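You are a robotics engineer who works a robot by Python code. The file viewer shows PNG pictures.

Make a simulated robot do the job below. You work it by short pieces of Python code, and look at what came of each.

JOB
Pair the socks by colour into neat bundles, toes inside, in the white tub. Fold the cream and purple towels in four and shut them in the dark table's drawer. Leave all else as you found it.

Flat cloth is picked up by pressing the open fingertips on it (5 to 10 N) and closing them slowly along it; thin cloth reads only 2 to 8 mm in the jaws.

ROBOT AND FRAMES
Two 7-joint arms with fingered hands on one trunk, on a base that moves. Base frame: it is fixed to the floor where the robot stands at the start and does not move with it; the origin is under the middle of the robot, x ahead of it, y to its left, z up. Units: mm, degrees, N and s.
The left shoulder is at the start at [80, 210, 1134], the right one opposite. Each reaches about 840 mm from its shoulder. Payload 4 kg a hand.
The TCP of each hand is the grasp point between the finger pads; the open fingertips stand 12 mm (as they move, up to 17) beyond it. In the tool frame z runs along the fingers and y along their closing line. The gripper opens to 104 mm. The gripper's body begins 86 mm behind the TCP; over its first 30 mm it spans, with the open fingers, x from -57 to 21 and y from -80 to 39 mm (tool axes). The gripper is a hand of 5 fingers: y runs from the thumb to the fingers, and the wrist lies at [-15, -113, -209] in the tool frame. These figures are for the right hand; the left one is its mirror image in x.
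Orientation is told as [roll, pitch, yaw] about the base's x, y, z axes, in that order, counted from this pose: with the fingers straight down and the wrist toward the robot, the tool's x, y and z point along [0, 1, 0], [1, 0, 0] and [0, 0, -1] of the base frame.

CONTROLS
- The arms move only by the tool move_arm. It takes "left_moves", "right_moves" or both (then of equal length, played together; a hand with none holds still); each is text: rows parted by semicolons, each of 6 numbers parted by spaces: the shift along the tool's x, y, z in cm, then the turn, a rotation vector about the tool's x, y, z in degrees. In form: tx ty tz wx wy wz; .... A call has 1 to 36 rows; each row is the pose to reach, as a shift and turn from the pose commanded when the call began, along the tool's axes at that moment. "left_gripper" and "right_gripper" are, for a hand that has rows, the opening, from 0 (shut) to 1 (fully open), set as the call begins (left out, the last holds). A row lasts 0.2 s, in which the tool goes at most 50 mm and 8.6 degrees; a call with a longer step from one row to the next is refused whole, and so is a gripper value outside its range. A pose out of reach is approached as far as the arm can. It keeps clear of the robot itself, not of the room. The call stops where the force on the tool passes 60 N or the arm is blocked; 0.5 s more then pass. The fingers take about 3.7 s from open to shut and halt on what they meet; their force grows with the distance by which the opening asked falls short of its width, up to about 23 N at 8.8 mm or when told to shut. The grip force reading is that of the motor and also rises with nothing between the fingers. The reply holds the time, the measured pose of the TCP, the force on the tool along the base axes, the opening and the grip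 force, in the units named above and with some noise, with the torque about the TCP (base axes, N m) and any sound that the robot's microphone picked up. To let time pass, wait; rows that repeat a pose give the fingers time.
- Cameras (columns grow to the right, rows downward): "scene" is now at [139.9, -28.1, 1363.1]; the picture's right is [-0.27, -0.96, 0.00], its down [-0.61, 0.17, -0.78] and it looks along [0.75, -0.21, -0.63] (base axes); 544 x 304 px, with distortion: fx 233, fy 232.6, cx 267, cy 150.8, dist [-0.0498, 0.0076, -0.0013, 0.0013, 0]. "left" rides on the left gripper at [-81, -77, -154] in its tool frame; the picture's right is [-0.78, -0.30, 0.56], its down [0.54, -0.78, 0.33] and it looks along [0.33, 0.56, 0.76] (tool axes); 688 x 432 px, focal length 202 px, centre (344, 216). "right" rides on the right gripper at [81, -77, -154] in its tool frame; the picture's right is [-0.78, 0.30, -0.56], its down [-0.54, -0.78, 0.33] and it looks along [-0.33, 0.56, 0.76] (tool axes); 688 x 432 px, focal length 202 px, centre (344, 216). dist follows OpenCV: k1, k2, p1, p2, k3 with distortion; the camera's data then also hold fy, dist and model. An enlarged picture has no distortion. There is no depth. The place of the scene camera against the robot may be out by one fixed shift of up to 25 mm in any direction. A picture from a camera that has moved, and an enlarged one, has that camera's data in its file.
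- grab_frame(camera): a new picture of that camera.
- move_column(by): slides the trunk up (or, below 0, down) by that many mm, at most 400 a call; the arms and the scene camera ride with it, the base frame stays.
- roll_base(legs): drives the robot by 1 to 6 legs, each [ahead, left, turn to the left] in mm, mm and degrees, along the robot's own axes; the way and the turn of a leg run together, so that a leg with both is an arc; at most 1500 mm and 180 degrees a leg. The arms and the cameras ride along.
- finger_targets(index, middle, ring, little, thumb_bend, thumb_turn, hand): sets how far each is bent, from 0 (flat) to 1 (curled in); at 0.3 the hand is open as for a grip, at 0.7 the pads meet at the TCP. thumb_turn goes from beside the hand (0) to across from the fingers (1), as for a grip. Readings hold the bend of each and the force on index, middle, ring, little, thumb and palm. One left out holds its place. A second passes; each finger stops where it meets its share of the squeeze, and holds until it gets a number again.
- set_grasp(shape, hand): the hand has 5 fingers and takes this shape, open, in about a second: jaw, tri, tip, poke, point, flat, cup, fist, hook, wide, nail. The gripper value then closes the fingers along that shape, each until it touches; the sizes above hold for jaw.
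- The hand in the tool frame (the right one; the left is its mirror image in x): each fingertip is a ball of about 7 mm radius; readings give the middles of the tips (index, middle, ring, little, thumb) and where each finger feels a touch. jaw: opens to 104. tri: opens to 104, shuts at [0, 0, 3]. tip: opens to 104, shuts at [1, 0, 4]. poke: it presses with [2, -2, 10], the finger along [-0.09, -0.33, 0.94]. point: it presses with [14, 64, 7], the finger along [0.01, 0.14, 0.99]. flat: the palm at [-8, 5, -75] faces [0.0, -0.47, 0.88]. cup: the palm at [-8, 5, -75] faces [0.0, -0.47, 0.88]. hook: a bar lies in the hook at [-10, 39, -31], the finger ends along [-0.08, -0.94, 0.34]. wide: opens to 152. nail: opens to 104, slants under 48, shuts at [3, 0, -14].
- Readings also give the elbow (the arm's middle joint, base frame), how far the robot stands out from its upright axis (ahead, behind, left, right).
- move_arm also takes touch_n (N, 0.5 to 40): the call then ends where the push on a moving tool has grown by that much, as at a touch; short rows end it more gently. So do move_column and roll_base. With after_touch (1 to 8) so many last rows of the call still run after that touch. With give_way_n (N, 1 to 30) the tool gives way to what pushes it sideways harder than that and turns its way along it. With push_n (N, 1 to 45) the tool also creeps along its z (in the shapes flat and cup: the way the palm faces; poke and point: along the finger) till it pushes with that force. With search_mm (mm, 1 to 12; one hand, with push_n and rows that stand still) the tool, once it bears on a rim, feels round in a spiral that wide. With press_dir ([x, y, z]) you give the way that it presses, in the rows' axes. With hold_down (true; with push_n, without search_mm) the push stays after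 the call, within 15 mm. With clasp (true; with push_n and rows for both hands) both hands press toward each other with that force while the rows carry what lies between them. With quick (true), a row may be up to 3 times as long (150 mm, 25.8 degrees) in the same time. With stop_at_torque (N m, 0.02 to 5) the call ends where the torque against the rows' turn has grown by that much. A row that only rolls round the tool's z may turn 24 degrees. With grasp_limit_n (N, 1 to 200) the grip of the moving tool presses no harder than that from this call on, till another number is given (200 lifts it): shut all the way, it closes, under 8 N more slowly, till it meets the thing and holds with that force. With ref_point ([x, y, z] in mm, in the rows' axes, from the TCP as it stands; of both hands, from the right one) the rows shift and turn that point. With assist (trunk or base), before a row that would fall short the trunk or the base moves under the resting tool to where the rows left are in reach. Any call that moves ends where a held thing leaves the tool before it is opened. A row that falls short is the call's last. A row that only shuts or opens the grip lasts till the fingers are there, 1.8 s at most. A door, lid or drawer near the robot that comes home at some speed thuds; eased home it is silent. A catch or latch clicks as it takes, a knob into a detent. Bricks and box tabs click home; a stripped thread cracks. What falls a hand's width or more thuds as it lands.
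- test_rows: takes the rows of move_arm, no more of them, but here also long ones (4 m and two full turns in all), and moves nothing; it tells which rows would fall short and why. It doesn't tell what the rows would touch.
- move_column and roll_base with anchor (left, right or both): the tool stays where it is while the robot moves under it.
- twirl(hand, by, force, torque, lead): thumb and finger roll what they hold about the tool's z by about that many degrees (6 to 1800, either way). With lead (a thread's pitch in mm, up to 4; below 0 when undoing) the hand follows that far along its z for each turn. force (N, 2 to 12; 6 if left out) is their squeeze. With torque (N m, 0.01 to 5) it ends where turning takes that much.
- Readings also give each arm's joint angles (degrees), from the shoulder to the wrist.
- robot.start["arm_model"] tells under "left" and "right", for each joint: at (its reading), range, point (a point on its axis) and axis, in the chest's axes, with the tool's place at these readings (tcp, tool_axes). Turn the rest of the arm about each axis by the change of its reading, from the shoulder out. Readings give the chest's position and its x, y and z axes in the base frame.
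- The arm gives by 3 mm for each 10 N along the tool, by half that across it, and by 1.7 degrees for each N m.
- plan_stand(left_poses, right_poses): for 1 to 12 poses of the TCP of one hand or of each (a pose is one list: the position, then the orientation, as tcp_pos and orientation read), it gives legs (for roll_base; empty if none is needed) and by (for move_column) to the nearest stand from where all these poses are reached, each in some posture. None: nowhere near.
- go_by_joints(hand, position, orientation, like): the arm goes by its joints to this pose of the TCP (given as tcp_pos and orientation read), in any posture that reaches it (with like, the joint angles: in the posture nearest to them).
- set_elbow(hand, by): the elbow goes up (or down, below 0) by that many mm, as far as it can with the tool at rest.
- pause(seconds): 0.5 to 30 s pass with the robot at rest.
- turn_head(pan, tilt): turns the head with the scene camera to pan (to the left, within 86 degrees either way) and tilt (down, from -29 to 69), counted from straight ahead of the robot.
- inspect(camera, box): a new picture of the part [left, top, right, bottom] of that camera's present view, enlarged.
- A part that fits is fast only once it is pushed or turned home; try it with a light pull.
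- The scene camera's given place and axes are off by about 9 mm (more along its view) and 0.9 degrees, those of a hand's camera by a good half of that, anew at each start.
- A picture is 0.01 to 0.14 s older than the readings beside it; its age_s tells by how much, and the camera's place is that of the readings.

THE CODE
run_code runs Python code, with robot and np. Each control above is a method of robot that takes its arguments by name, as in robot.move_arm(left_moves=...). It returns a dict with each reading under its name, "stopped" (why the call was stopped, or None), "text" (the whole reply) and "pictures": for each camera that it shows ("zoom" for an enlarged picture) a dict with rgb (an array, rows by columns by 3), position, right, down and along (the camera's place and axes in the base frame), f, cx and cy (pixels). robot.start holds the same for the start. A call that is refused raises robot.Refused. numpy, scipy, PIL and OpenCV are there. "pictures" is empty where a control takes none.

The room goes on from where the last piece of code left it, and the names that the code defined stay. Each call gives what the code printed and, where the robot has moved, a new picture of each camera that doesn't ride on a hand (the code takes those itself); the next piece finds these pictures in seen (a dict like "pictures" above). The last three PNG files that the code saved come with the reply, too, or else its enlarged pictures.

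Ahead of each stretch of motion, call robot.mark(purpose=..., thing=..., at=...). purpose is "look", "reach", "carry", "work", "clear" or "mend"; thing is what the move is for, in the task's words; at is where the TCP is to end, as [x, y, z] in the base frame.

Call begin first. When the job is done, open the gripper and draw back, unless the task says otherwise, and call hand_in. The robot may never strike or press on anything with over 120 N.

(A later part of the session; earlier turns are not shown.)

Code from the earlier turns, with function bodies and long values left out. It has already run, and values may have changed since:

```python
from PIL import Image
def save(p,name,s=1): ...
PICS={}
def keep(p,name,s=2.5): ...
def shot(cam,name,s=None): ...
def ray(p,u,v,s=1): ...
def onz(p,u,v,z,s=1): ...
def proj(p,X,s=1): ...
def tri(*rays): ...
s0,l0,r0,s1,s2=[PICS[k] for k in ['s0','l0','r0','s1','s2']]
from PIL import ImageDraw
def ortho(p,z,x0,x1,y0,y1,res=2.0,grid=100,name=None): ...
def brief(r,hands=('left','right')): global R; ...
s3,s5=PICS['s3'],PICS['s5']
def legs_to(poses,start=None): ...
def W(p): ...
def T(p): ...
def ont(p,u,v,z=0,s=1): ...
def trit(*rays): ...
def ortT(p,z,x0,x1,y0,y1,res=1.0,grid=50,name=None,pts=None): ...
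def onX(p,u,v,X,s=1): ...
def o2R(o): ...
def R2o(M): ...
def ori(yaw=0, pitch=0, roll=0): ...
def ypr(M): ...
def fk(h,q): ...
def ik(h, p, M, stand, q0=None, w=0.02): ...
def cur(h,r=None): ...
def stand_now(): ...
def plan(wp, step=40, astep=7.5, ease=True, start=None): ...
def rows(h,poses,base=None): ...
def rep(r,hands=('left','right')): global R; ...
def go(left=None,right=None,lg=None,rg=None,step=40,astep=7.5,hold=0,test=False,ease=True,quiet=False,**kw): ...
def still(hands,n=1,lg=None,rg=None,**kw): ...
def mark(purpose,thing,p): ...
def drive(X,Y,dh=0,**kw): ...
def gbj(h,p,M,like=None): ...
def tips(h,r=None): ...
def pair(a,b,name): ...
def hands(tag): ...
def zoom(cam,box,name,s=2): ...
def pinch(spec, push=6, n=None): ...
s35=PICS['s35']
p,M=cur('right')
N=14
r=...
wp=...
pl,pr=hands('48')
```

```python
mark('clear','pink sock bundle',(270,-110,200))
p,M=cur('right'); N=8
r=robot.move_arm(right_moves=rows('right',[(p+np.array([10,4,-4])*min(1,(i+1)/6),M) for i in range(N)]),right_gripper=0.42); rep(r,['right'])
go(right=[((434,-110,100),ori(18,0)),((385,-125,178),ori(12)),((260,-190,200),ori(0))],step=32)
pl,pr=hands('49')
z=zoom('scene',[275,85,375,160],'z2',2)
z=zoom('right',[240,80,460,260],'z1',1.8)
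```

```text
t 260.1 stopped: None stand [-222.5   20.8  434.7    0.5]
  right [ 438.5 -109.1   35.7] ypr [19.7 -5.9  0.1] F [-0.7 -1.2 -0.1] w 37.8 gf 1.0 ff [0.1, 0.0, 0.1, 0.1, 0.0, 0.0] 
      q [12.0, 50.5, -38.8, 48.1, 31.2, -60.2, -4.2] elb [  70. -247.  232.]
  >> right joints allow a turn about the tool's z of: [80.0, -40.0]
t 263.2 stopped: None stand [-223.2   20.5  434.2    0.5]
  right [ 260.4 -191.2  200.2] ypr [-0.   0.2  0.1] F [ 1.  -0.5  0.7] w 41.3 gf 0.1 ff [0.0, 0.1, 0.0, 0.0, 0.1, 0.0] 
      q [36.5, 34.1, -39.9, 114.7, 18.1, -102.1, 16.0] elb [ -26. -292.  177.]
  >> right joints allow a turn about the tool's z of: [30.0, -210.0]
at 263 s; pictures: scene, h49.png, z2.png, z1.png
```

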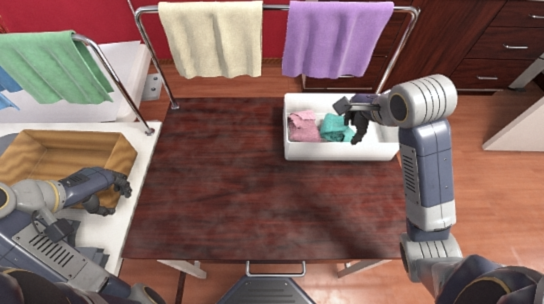

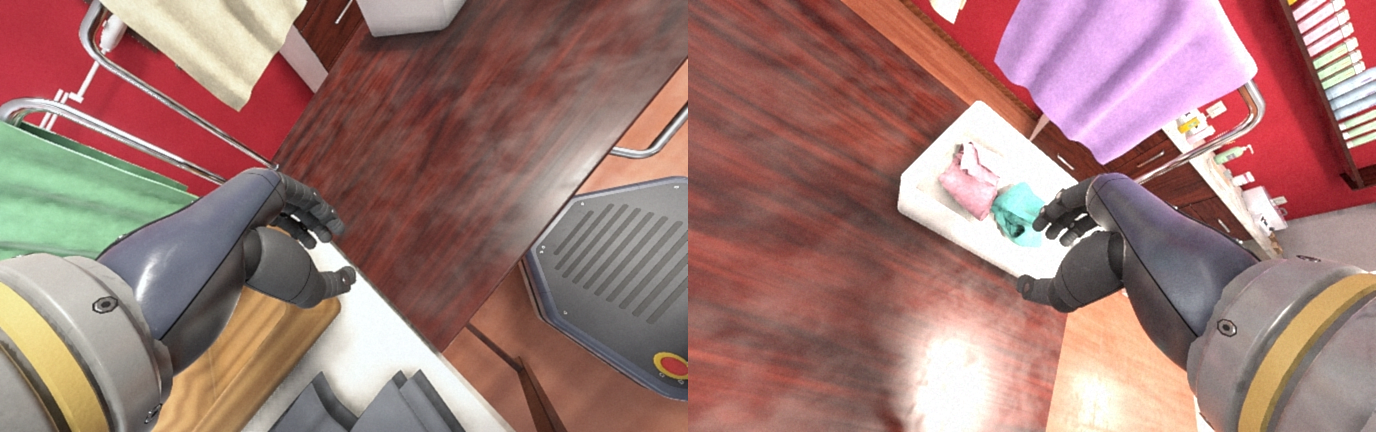

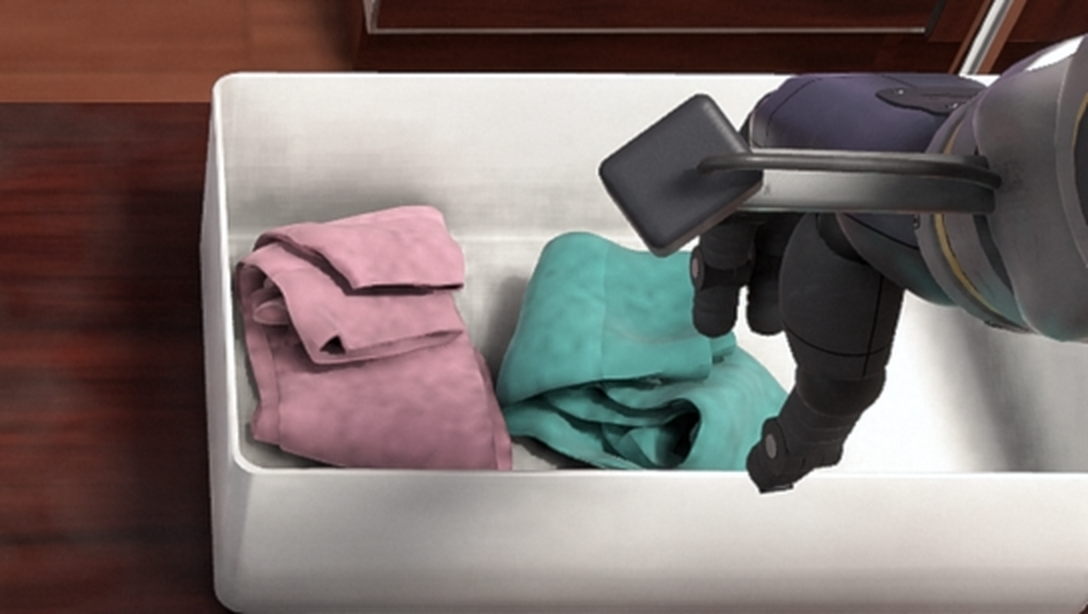

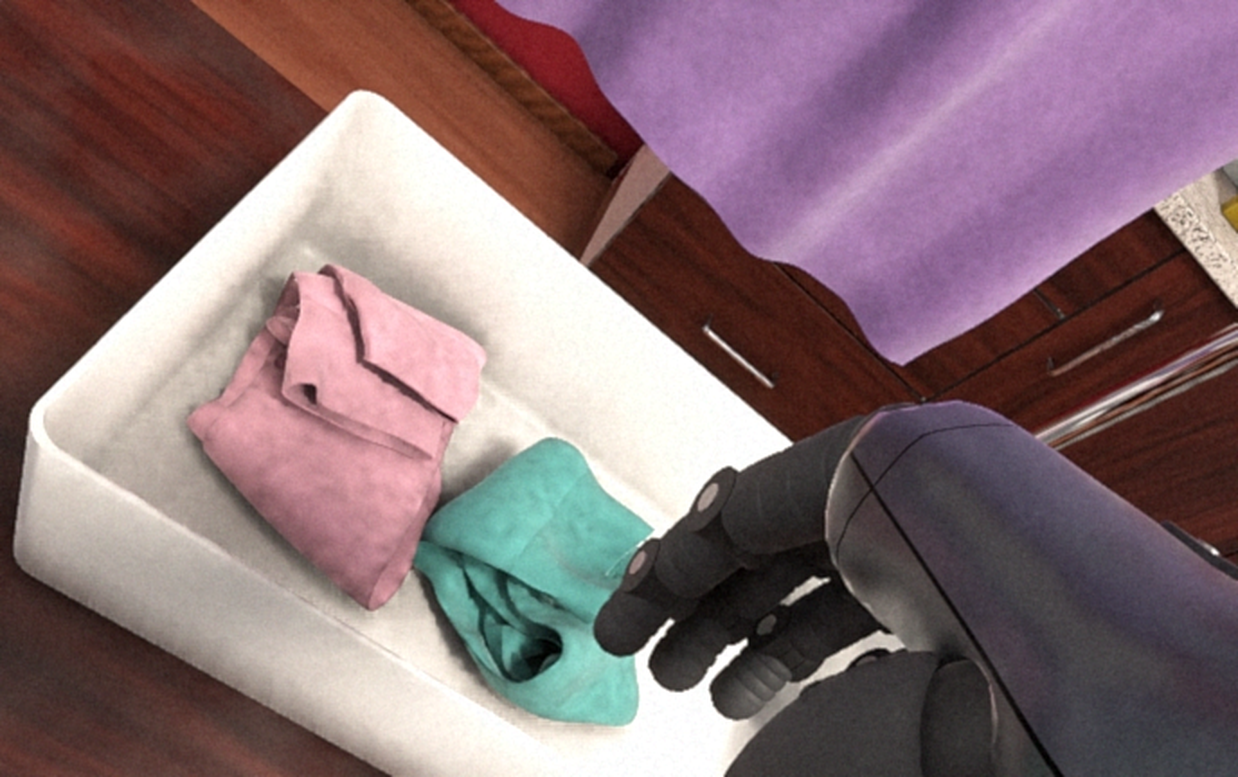

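```python
zc=PICS['z6c']
print('front hems',[onX(zc,u,v,535,2).round(0) for u,v in [(177,398),(330,400),(488,396),(570,394),(720,397),(879,396)]])
print('back hems s0',[onX(s0,u,v,561,2.5).round(0) for u,v in [(290,511),(440,487),(590,445),(663,424),(780,400),(888,373)]])
print('back hems s3',[onX(s3,u,v,561,2.5).round(0) for u,v in [(750,432),(870,432),(990,418),(1060,414),(1150,415),(1245,408)]])
print('rail s3',onX(s3,720,265,548,2.5),onX(s3,1080,254,548,2.5),'s0',onX(s0,110,338,548,2.5),onX(s0,600,255,548,2.5))
print('rail s6',onX(zc,85,121,548,2),onX(zc,533,118,548,2),onX(zc,985,120,548,2))
print('rail s35',onX(s35,380,23,548,2.5),onX(s35,690,18,548,2.5),onX(s35,1005,21,548,2.5),'foot',ont(s35,438,268,3,2.5))
for h,y,ro in (('left',275,-8),('right',63,8)):
    M=ori(0,0,ro); cam=np.array([-81 if h=='left' else 81,-77,-154]); print(h,'cam',np.array([548,y,363])+M@cam)
    for st in [(-222,100,560,0),(-205,100,560,0)]:
        for pit in (0,10):
            q,e,pts=ik(h,(548,y,360),ori(0,pit,ro),st); print('  ',st,pit,q.round(0),round(e,1),pts[3].round(0))
r=robot.inspect(camera='scene',box=[140,0,290,85]); keep(r['pictures']['zoom'],'z1',2)
pair(Image.fromarray(PICS['l17']['rgb']).resize((1032,648)).crop((0,100,500,560)),Image.fromarray(PICS['z5']['rgb']).resize((1632,921),Image.LANCZOS).crop((1000,0,1500,620)),'o1.png')
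```

```text
front hems [array([535., 310., 154.]), array([535., 178., 153.]), array([535.,  42., 156.]), array([535., -29., 158.]), array([ 535., -158.,  155.]), array([ 535., -295.,  156.])]
back hems s0 [array([ 561., -281.,  181.]), array([ 561., -163.,  167.]), array([561., -25., 173.]), array([561.,  48., 177.]), array([561., 176., 170.]), array([561., 310., 169.])]
back hems s3 [array([ 561., -294.,  176.]), array([ 561., -163.,  168.]), array([561., -31., 179.]), array([561.,  50., 179.]), array([561., 164., 170.]), array([561., 285., 172.])]
rail s3 [ 548.  -332.6  359.1] [548.    4.  361.1] s0 [ 548.  -324.8  358.3] [548.    1.9 357.8]
rail s6 [548.  331.8 362.7] [548.   -1.  364.4] [ 548.  -336.7  362.8]
rail s35 [548.  326.7 358.1] [548.    0.9 359.3] [ 548.  -328.7  361.3] foot [545.6 376.4   3. ]
left cam [471.  216.2 526.8]
   (-222, 100, 560, 0) 0 [  0.  78.   4.  26.   5. -67.   0.] 0.0 [148. 308. 476.]
   (-222, 100, 560, 0) 10 [ -0.  66.   3.  44.   6. -63.  -1.] 0.0 [126. 307. 421.]
   (-205, 100, 560, 0) 0 [  0.  73.   3.  36.   5. -71.   1.] 0.0 [156. 307. 452.]
   (-205, 100, 560, 0) 10 [ -0.  63.   3.  51.   6. -67.  -0.] 0.0 [133. 307. 405.]
right cam [471.  121.8 526.8]
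   (-222, 100, 560, 0) 0 [-13.  83.  -1.  14.  -1. -60.  16.] 0.1 [147. -47. 505.]
   (-222, 100, 560, 0) 10 [-13.  70.  -1.  36.  -4. -59.  17.] 0.0 [127. -49. 438.]
   (-205, 100, 560, 0) 0 [-13.  77.  -0.  27.  -2. -66.  16.] 0.0 [156. -47. 472.]
   (-205, 100, 560, 0) 10 [-14.  66.  -1.  44.  -4. -63.  17.] 0.0 [135. -50. 420.]
at 263 s; pictures: z1.png, o1.png
```

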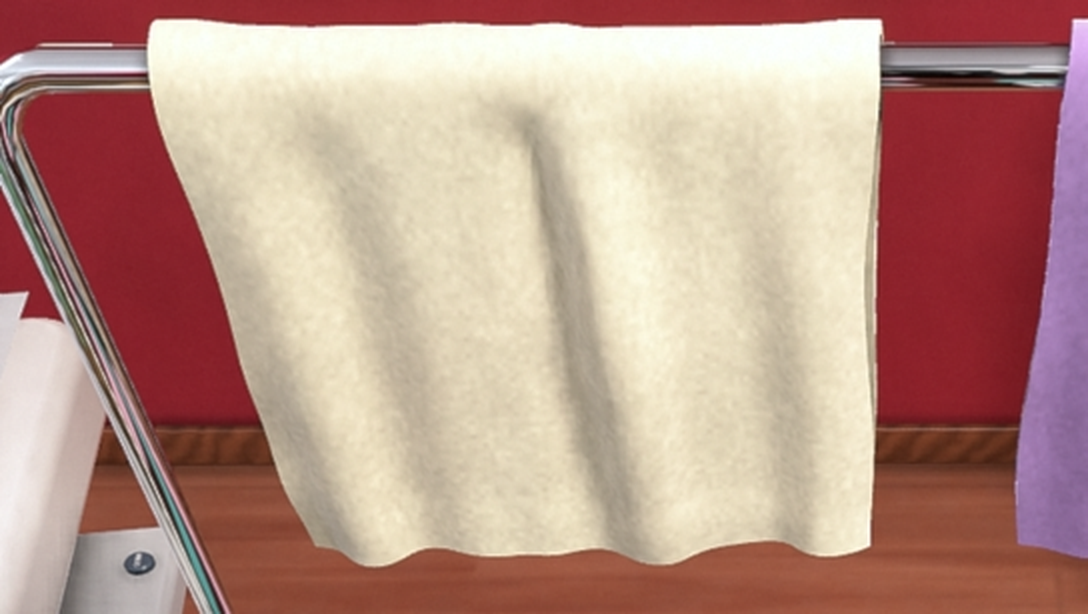

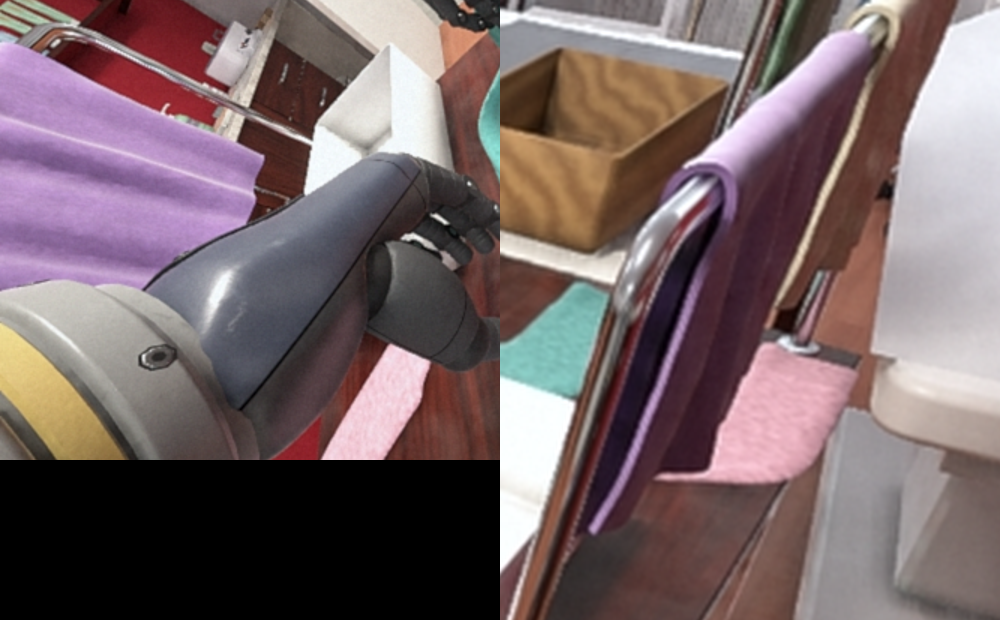

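```python
mark('reach','cream towel',(548,275,410))
rep(robot.move_column(by=125),())
drive(-206,95)
go(left=[((250,360,360),ori(-12,0,-4)),((450,285,425),ori(0,0,-8)),((540,275,415),None)],right=[((370,-30,390),ori(0,0,4)),((470,50,428),ori(0,0,8)),((540,63,415),None)],lg=0.62,rg=0.62,step=38)
robot.turn_head(pan=0,tilt=42)
pl,pr=hands('50')
p=shot('scene','s50')
```

```text
t 265.2 stopped: None stand [-223.1   20.5  559.5    0.5]
t 266.9 stopped: None stand [-200.8   97.9  559.5    0. ]
  left [119.2 439.3 264.6] ypr [-24.4  -0.    0.1] F [-1.7  0.6  0.4] w 30.8 gf 0.1 ff [0.1, 0.1, 0.0, 0.1, 0.1, 0.1] 
      q [57.0, 9.4, -3.9, 122.5, 41.3, -115.4, -53.7] elb [-109.  330.  260.]
  right [ 280.8 -115.9  325.2] ypr [-0.1 -0.1 -0.3] F [0.5 0.7 0.6] w 41.3 gf 0.1 ff [0.0, 0.0, 0.0, 0.0, 0.1, 0.1] 
      q [36.8, 34.4, -40.6, 114.7, 18.2, -102.3, 16.3] elb [  -6. -219.  304.]
t 271.1 stopped: None stand [-198.5   95.2  559.5    0. ]
  left [540.2 273.3 415.8] ypr [ 0.1 -0.  -7.7] F [0.3 0.9 0.2] w 64.7 gf 0.1 ff [0.1, 0.1, 0.0, 0.1, 0.0, 0.0] 
      q [6.5, 77.1, -15.3, 40.7, 20.0, -78.6, 7.7] elb [162. 342. 474.]
  right [540.1  60.7 414.3] ypr [0.  0.1 8.3] F [ 0.7 -2.   1.3] w 65.9 gf 0.0 ff [0.0, 0.0, 0.0, 0.1, 0.0, 0.1] 
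      q [-5.2, 82.0, -30.6, 33.1, 25.1, -73.1, 24.9] elb [171. -99. 501.]
  >> left joints allow a turn about the tool's z of: [40.0, -50.0] | right joints allow a turn about the tool's z of: [30.0, -40.0]
at 272 s; pictures: scene, h50.png, s50.png
```

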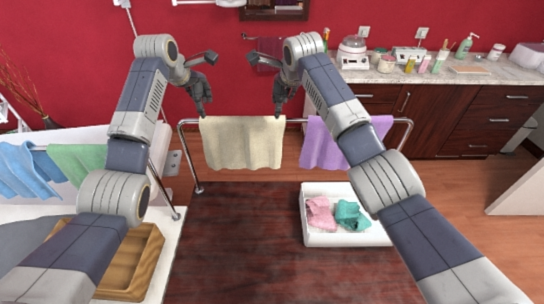

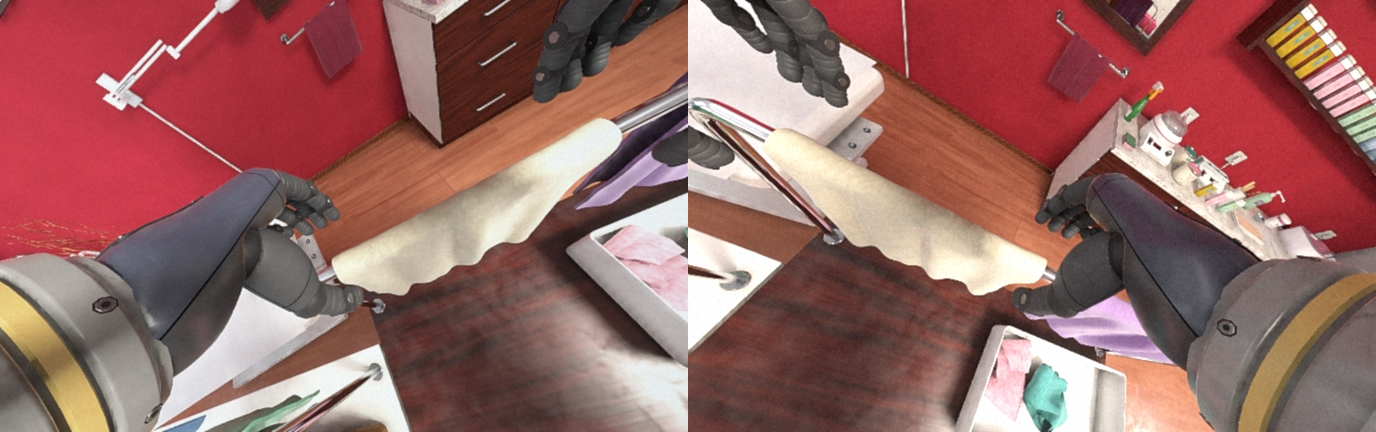

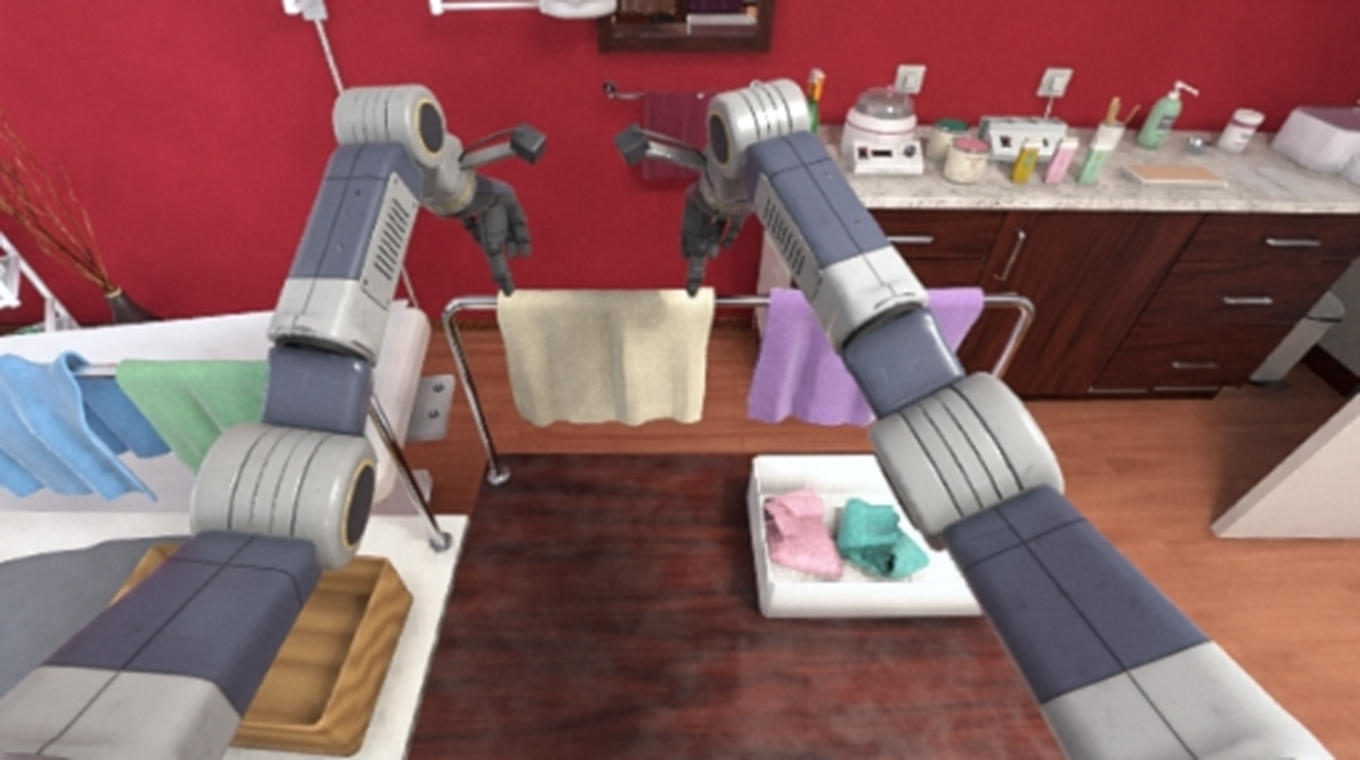

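```python
a=zoom('left',[540,60,688,190],'z1',1); b=zoom('right',[0,80,140,200],'z2',1)
c=zoom('left',[290,215,400,315],'z3',1); d=zoom('right',[300,215,410,315],'z4',1)
def ovl(p,name):
    im=Image.fromarray(p['rgb']); dr=ImageDraw.Draw(im)
    P=np.array([[548,y,361] for y in range(-40,345,5)],float); uv=proj(p,W(P))
    for (u,v),q in zip(uv,P):
        dr.ellipse([u-1.5,v-1.5,u+1.5,v+1.5],fill=(255,0,0))
        if q[1]%20==0: dr.text((u+3,v+3),str(int(q[1])),fill=(0,0,255))
    return im
pair(ovl(a,''),ovl(b,''),'o1.png'); pair(ovl(c,''),ovl(d,''),'o2.png')
e=zoom('scene',[170,100,320,185],'z5',1); ovl(e,'').resize((1088,614)).save('o3.png')
```

```text
at 272 s; pictures: o2.png, z5.png, o3.png
```

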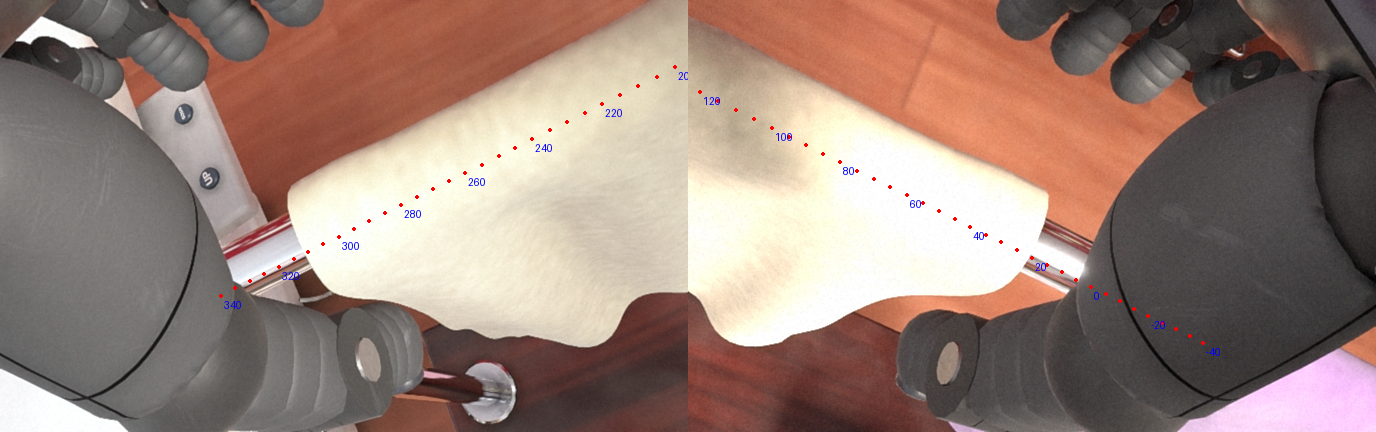

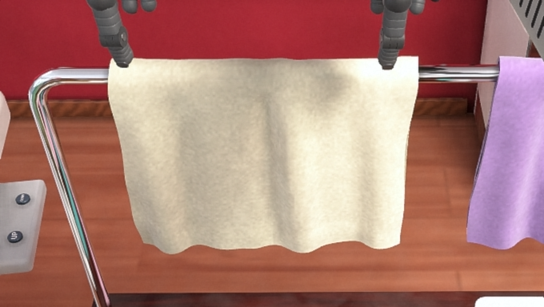

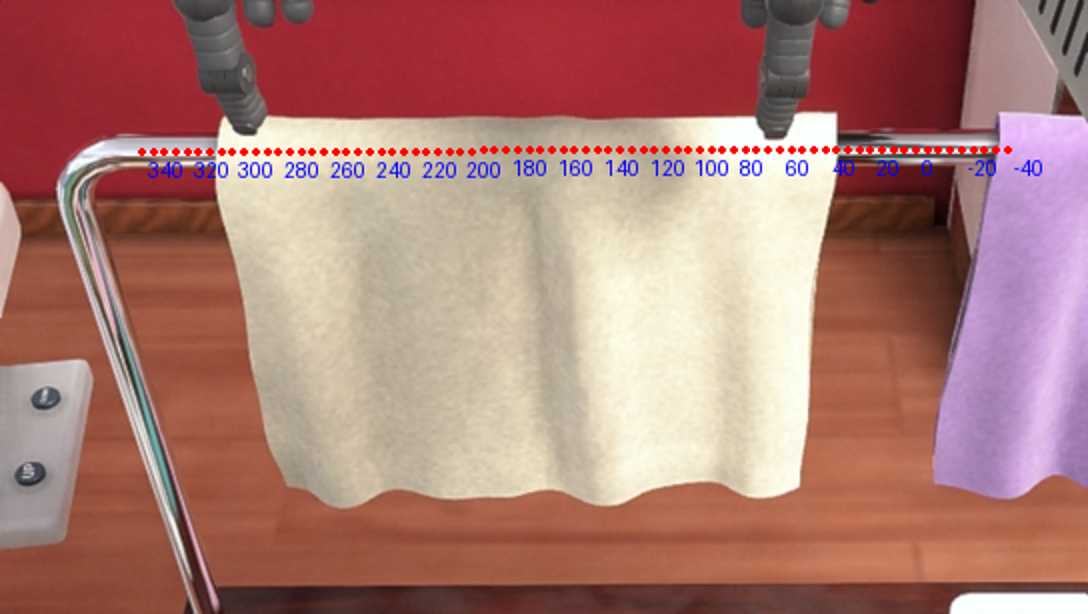

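```python
mark('reach','cream towel',(551,275,358))
go(left=[((551,275,398),ori(0,0,-8)),((552,275,358),None)],right=[((549,63,398),ori(0,0,8)),((550,63,358),None)],step=16)
mark('work','cream towel',(551,275,358))
still(['left','right'],n=10,lg=0,rg=0,grasp_limit_n=8)
print(tips('left'),tips('right'))
pl,pr=hands('51')
c=zoom('left',[270,180,420,320],'z3',1); d=zoom('right',[270,180,420,320],'z4',1)
pair(Image.fromarray(c['rgb']),Image.fromarray(d['rgb']),'o2.png')
```

```text
t 274.5 stopped: None stand [-198.4   95.2  559.5    0. ]
  left [551.8 274.7 357.4] ypr [ 0.1 -0.1 -8.2] F [-1.2  0.5  0. ] w 64.7 gf 0.0 ff [0.0, 0.0, 0.0, 0.0, 0.0, 0.0] 
      q [6.2, 72.9, -14.9, 36.5, 19.8, -70.7, 6.0] elb [155. 339. 453.]
  right [549.4  63.6 359.6] ypr [-0.1 -0.   7.8] F [ 0.1 -0.9  1. ] w 65.9 gf 0.1 ff [0.0, 0.0, 0.0, 0.0, 0.0, 0.0] 
      q [-6.4, 78.4, -30.9, 28.9, 23.7, -66.0, 24.5] elb [165. -94. 482.]
  >> left joints allow a turn about the tool's z of: [30.0, -50.0] | right joints allow a turn about the tool's z of: [30.0, -40.0]
t 279.5 stopped: None stand [-196.4   95.3  559.4    0. ]
  left [553.  274.7 356.4] ypr [-0.2 -0.2 -8.3] F [ 1.6  0.4 -1.2] w 7.4 gf 7.8 ff [0.0, 0.0, 0.0, 2.1, 0.1, 0.0] 
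      q [6.2, 72.8, -14.8, 36.7, 20.0, -70.9, 5.6] elb [155. 339. 453.]
  right [551.9  63.2 360.2] ypr [0.2 0.1 7.8] F [ 5.3 -0.5  2.1] w 9.8 gf 5.2 ff [0.0, 0.0, 0.0, 2.2, 0.0, 0.1] 
      q [-6.3, 78.4, -30.8, 29.0, 23.8, -66.0, 24.2] elb [166. -94. 482.]
  >> left joints allow a turn about the tool's z of: [30.0, -50.0] | right joints allow a turn about the tool's z of: [30.0, -40.0]
[[562.3 268.3 352.2]
 [560.  284.6 349.4]
 [559.7 301.5 351.1]
 [557.5 318.4 361.8]
 [530.  274.2 352.6]] [[563.5  71.  356.4]
 [564.9  53.2 353.6]
 [566.3  36.2 355.3]
 [558.5  19.4 366.2]
 [529.8  63.6 355.8]]
at 280 s; pictures: scene, z3.png, z4.png, o2.png
```

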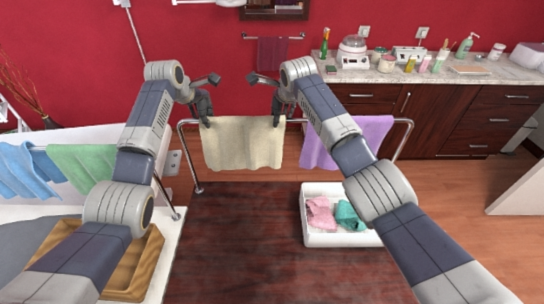

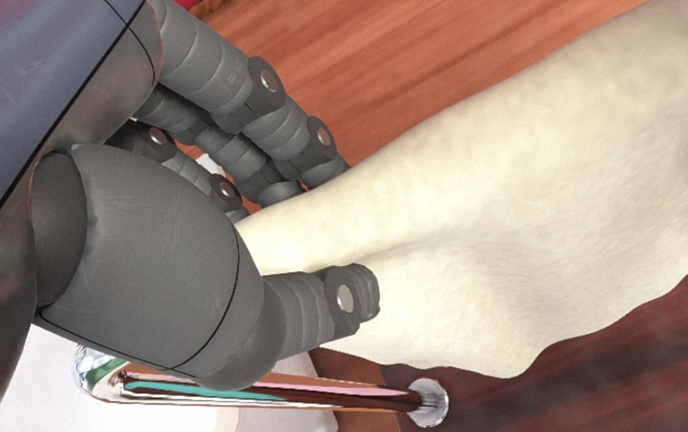

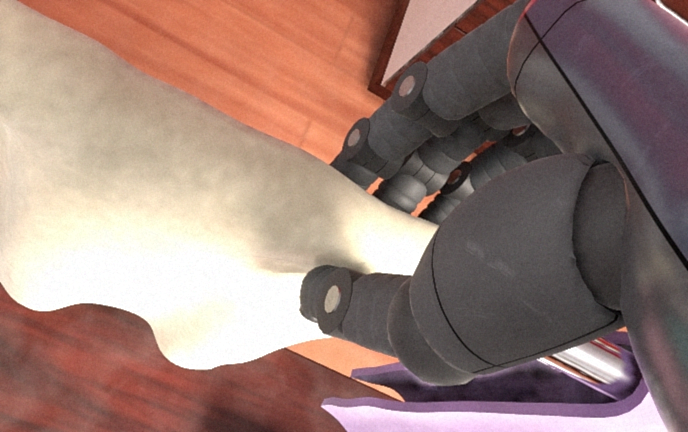

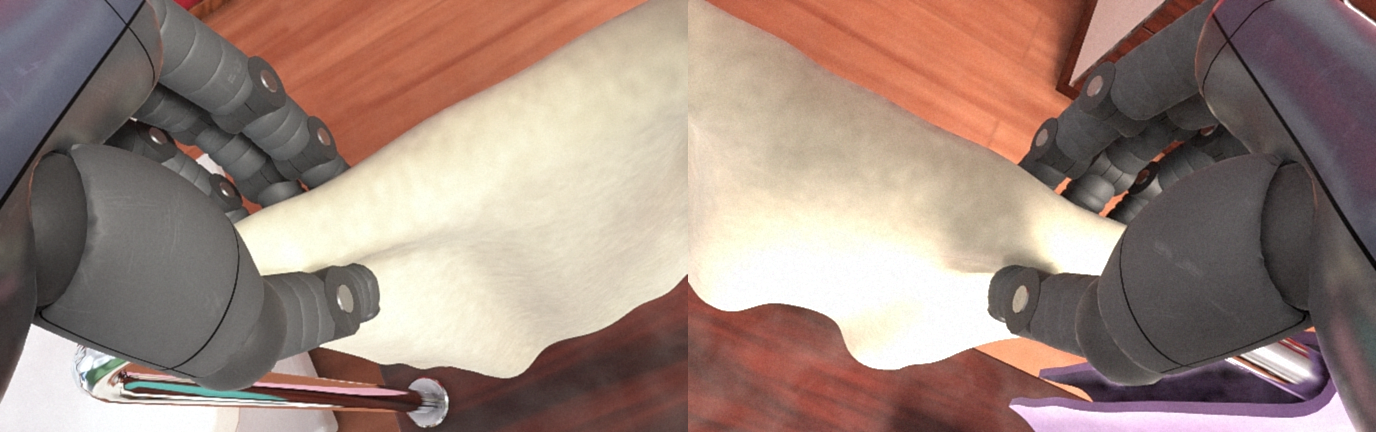

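```python
mark('work','cream towel',(549,275,394))
pL,ML=cur('left'); pR,MR=cur('right'); N=26
f=lambda p,i:p+np.array([-3*min(1,(i+1)/6),0,1.3*(i+1)])
r=robot.move_arm(left_moves=rows('left',[(f(pL,i),ML) for i in range(N)]),right_moves=rows('right',[(f(pR,i),MR) for i in range(N)]),left_gripper=0,right_gripper=0,grasp_limit_n=12); rep(r)
print(tips('left'),tips('right'))
pl,pr=hands('52')
c=robot.inspect(camera='left',box=[270,180,420,320])['pictures']['zoom']; d=robot.inspect(camera='right',box=[270,180,420,320])['pictures']['zoom']
pair(Image.fromarray(c['rgb']),Image.fromarray(d['rgb']),'o2.png')
e=zoom('scene',[170,90,320,185],'z5',2)
```

```text
t 285.2 stopped: None stand [-198.3   95.2  559.4    0. ]
  left [548.7 275.1 391.5] ypr [ 0.1 -0.2 -8.2] F [ 1.4  0.4 -1.5] w 0.0 gf 12.1 ff [0.0, 0.1, 0.0, 0.1, 0.0, 0.1] 
      q [6.9, 76.1, -16.7, 37.6, 21.6, -74.5, 7.1] elb [160. 344. 469.]
  right [547.   63.1 392.5] ypr [-0.1 -0.   7.8] F [-0.3 -0.8  1.1] w 2.0 gf 11.7 ff [0.0, 0.0, 0.0, 0.0, 0.0, 0.1] 
      q [-6.4, 81.3, -30.2, 29.7, 23.9, -69.7, 24.3] elb [169. -93. 497.]
  >> left joints allow a turn about the tool's z of: [40.0, -50.0] | right joints allow a turn about the tool's z of: [30.0, -40.0]
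[[551.4 268.5 388. ]
 [550.7 284.9 385.5]
 [547.9 302.2 387.5]
 [553.2 318.4 398. ]
 [534.9 274.4 388.9]] [[552.7  71.6 388.6]
 [553.8  52.3 386.7]
 [557.5  35.3 389.8]
 [552.1  20.3 399.4]
 [535.7  64.5 388.9]]
at 286 s; pictures: scene, h52.png, o2.png, z5.png
```

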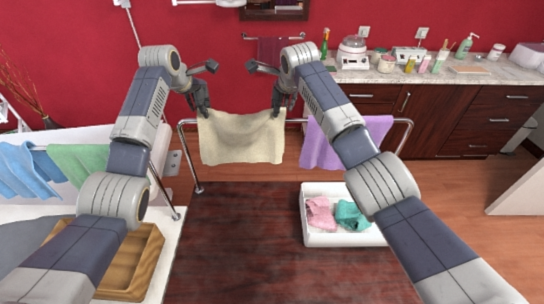

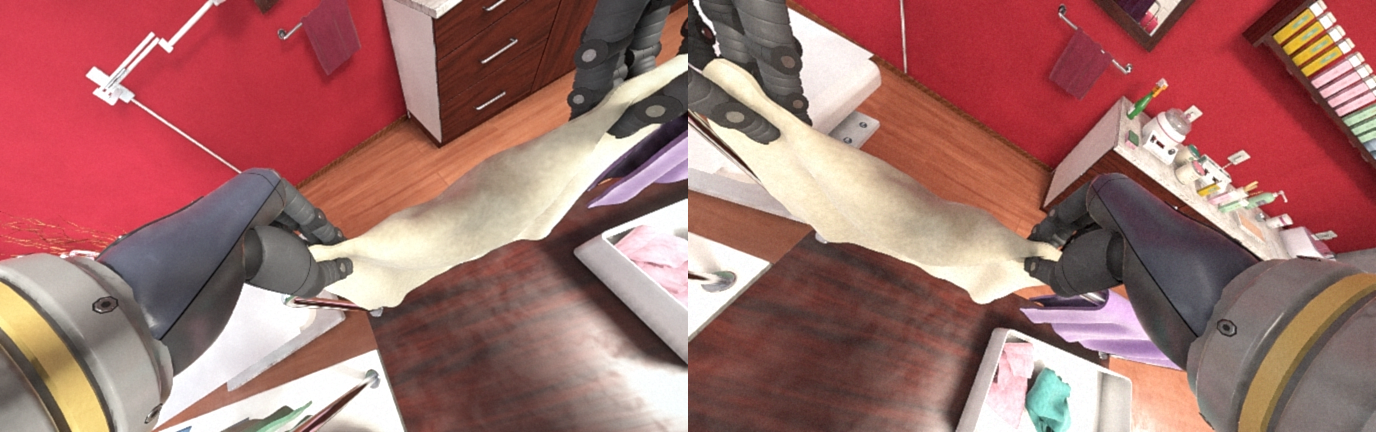

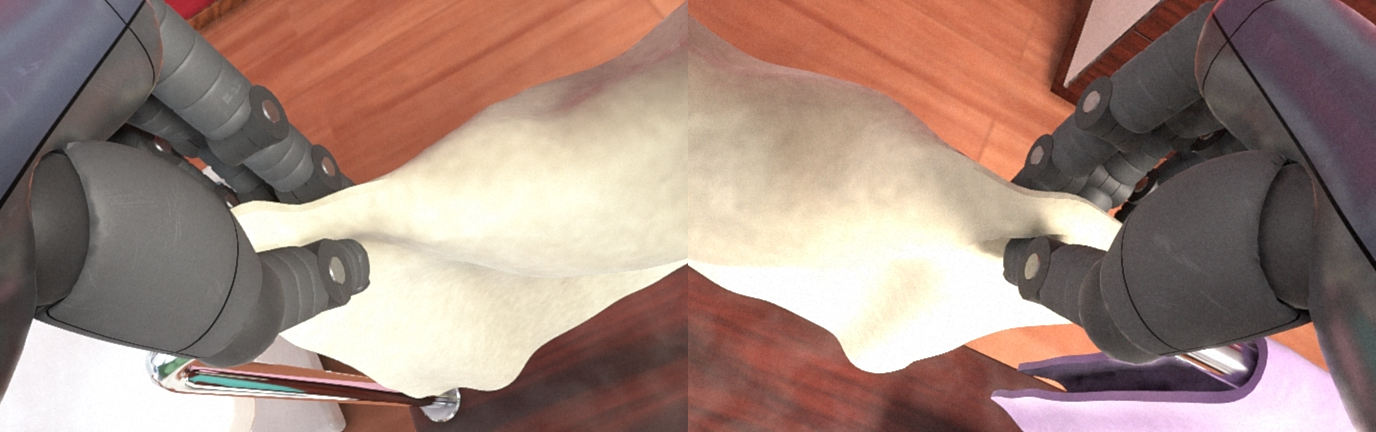

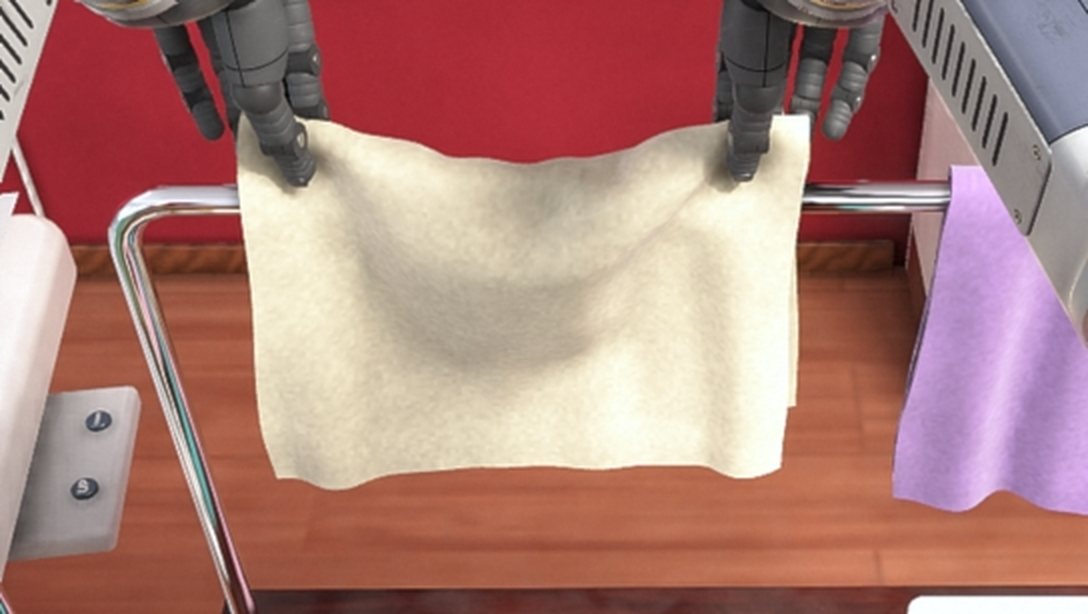

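```python
mark('carry','cream towel',(300,279,420))
r=go(left=[((544,279,440),ori(0,3,-8)),((528,280,510),ori(0,9,-8)),((505,280,565),ori(0,15,-8))],right=[((542,59,440),ori(0,3,8)),((528,58,510),ori(0,9,8)),((505,58,565),ori(0,15,8))],step=24,lg=0,rg=0,grasp_limit_n=200)
if not r['stopped']:
    drive(-408,95)
    rep(robot.move_column(by=-150))
pl,pr=hands('53')
p=shot('scene','s53')
```

```text
t 289.0 stopped: None stand [-198.6   95.2  559.2    0. ]
  left [504.2 279.4 565.2] ypr [-0.1 15.2 -7.9] F [-1.4 -1.4 -0.2] w 0.0 gf 23.2 ff [0.0, 0.0, 0.0, 0.0, 0.0, 0.0] 
      q [10.2, 80.6, -14.1, 62.7, 20.9, -87.9, 10.8] elb [164. 361. 491.]
  right [504.2  57.8 565.7] ypr [-0.2 14.6  8. ] F [ 0.9 -0.2 -0.6] w 0.0 gf 22.9 ff [0.0, 0.0, 0.0, 0.0, 0.0, 0.0] 
      q [-0.9, 86.4, -30.5, 56.1, 21.8, -84.3, 30.1] elb [ 174. -121.  524.]
  >> left joints allow a turn about the tool's z of: [70.0, -80.0] | right joints allow a turn about the tool's z of: [60.0, -70.0]
t 291.7 stopped: None stand [-408.2   97.9  559.8    0. ]
  left [297.9 283.2 567.1] ypr [-0.  15.3 -7.9] F [-0.4  0.8 -1.3] w 0.0 gf 23.4 ff [0.0, 0.0, 0.0, 0.0, 0.0, 0.0] 
      q [10.1, 80.8, -14.2, 61.6, 20.8, -87.2, 10.6] elb [-39. 364. 492.]
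  right [297.7  61.2 567.6] ypr [-0.1 15.1  8. ] F [-0.1 -0.7 -1.2] w 0.0 gf 23.0 ff [0.1, 0.0, 0.1, 0.0, 0.0, 0.0] 
      q [-1.0, 86.3, -30.6, 55.6, 21.7, -83.5, 29.9] elb [ -28. -117.  523.]
t 294.4 stopped: None stand [-408.2   98.   411.6    0. ]
  left [297.5 283.3 417.6] ypr [-0.  15.3 -7.9] F [-0.7  1.3  0.8] w 0.0 gf 22.9 ff [0.0, 0.0, 0.0, 0.0, 0.1, 0.0] 
      q [10.1, 80.6, -14.1, 61.8, 20.8, -87.3, 10.6] elb [-39. 364. 343.]
  right [297.3  61.5 418.2] ypr [-0.1 15.   8. ] F [ 0.5 -0.2 -0.1] w 0.0 gf 23.5 ff [0.0, 0.0, 0.1, 0.1, 0.0, 0.0] 
      q [-1.0, 86.0, -30.5, 55.8, 21.4, -83.6, 29.9] elb [ -28. -117.  373.]
at 297 s; pictures: scene, h53.png, s53.png
```

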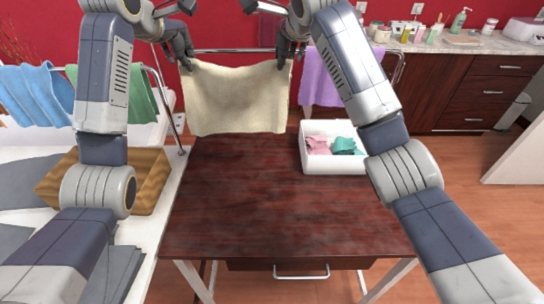

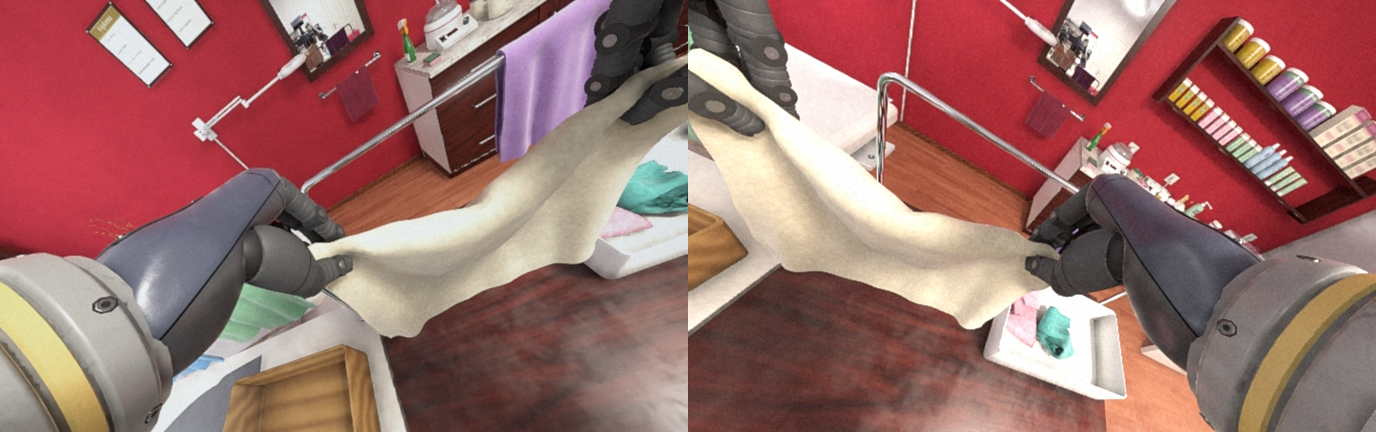

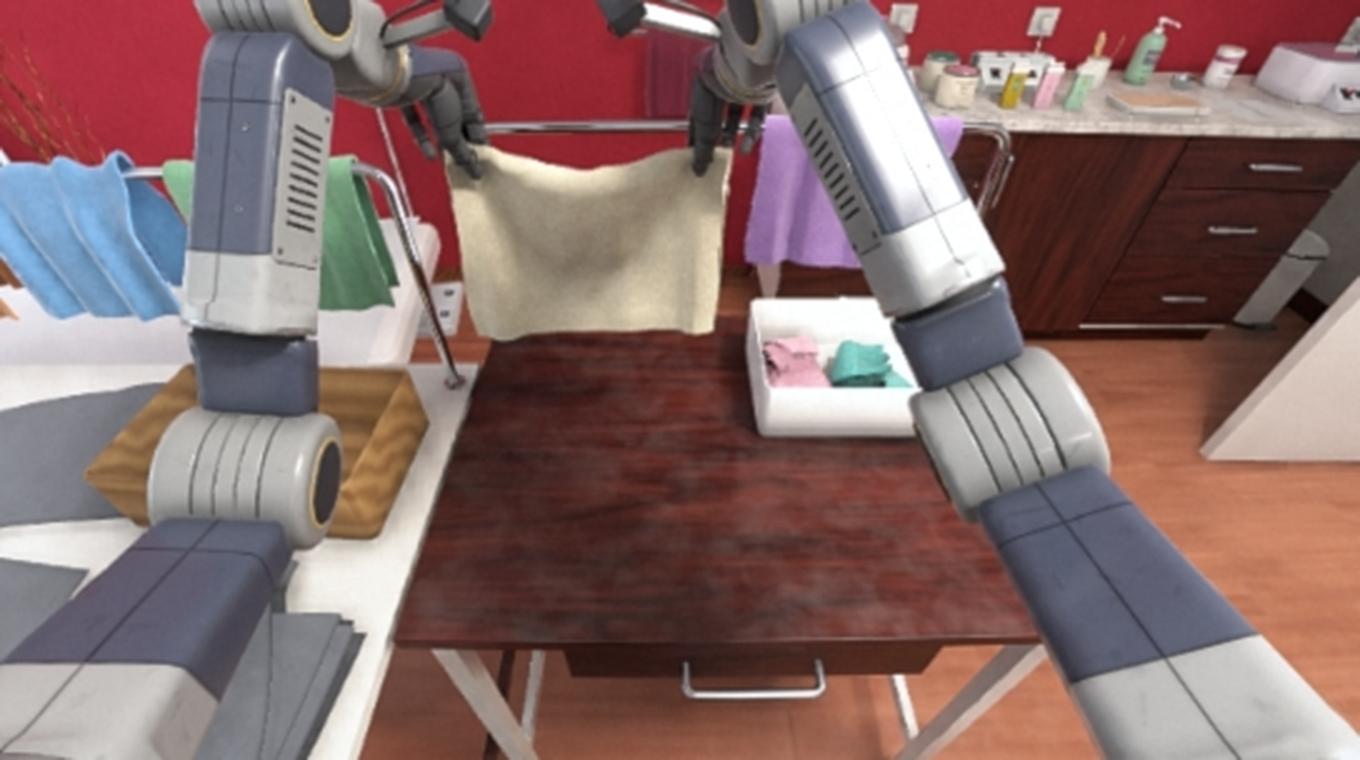

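```python
def lay(yc,half=112,x0=297):
    P=[(x0+3,300,15),(x0-7,225,17),(215,140,22),(110,62,26),(30,32,28),(-6,21,28)]
    return [((x,yc+half,z),ori(0,p,-8)) for x,z,p in P],[((x,yc-half,z),ori(0,p,8)) for x,z,p in P]
Lw,Rw=lay(152)
go(left=Lw,right=Rw,test=True,step=22);
for h,w in (('left',Lw),('right',Rw)):
    q,e,pts=ik(h,*w[-1],stand_now(),R[h+'_joint angles']); print(q.round(0),round(e,1),pts[3].round(0),pts[5].round(0))
e=zoom('scene',[165,45,305,145],'z5',2)
```

```text
28 rows: every row is in reach
left fingertips at the last pose, as now bent (base frame): [[1108.0, -300.0, 816.0], [1108.0, -316.0, 813.0], [1117.0, -334.0, 815.0], [1120.0, -350.0, 823.0], [1124.0, -305.0, 809.0]]
right fingertips at the last pose, as now bent (base frame): [[1089.0, -90.0, 816.0], [1087.0, -74.0, 815.0], [1086.0, -57.0, 819.0], [1092.0, -40.0, 826.0], [1104.0, -83.0, 811.0]]
[ -2. -32.   2. 114.  19. -18. -12.] 0.0 [-502.  313.  168.] [-202.  308.  149.]
[ -5. -26. -23. 110. -50. -28.  53.] 0.1 [-474. -134.  149.] [-202.   -4.  149.]
at 297 s; pictures: scene, z5.png
```

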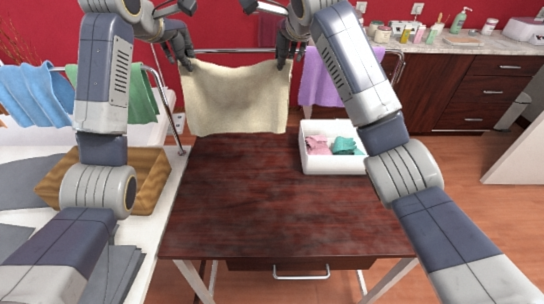

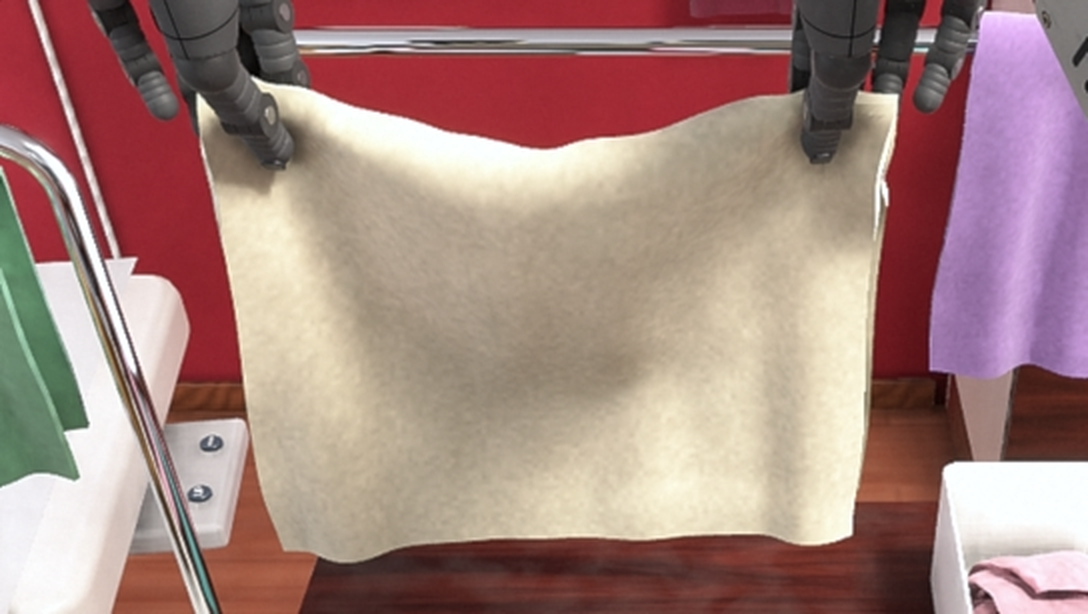

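```python
Lw,Rw=lay(152,113)
mark('carry','cream towel',(-6,265,21))
go(left=Lw,right=Rw,step=22)
robot.turn_head(pan=0,tilt=55)
pl,pr=hands('54')
p=shot('scene','s54')
ortT(p,6,-100,330,-60,360,0.5,50,'o1.png');
```

```text
t 302.6 stopped: None stand [-411.    97.9  410.2    0. ]
  left [ -5.4 265.8  21.1] ypr [-0.3 28.  -7.9] F [ 1.1 -0.8  1.2] w 0.0 gf 23.0 ff [0.0, 0.0, 0.0, 0.0, 0.1, 0.1] 
      q [10.8, -31.2, -5.0, 114.3, 31.5, -22.2, -30.1] elb [-497.  277.  164.]
  right [-5.7 38.9 20.7] ypr [-0.  28.2  8.1] F [-0.3 -0.9  2.1] w 0.0 gf 22.7 ff [0.1, 0.0, 0.1, 0.1, 0.1, 0.0] 
      q [20.0, -32.1, -34.4, 110.0, -33.0, -18.3, 24.7] elb [-494.  -63.  165.]
  >> left joints allow a turn about the tool's z of: [120.0, 0.0] | right joints allow a turn about the tool's z of: [0.0, -100.0]
at 304 s; pictures: scene, h54.png, s54.png, o1.png
```

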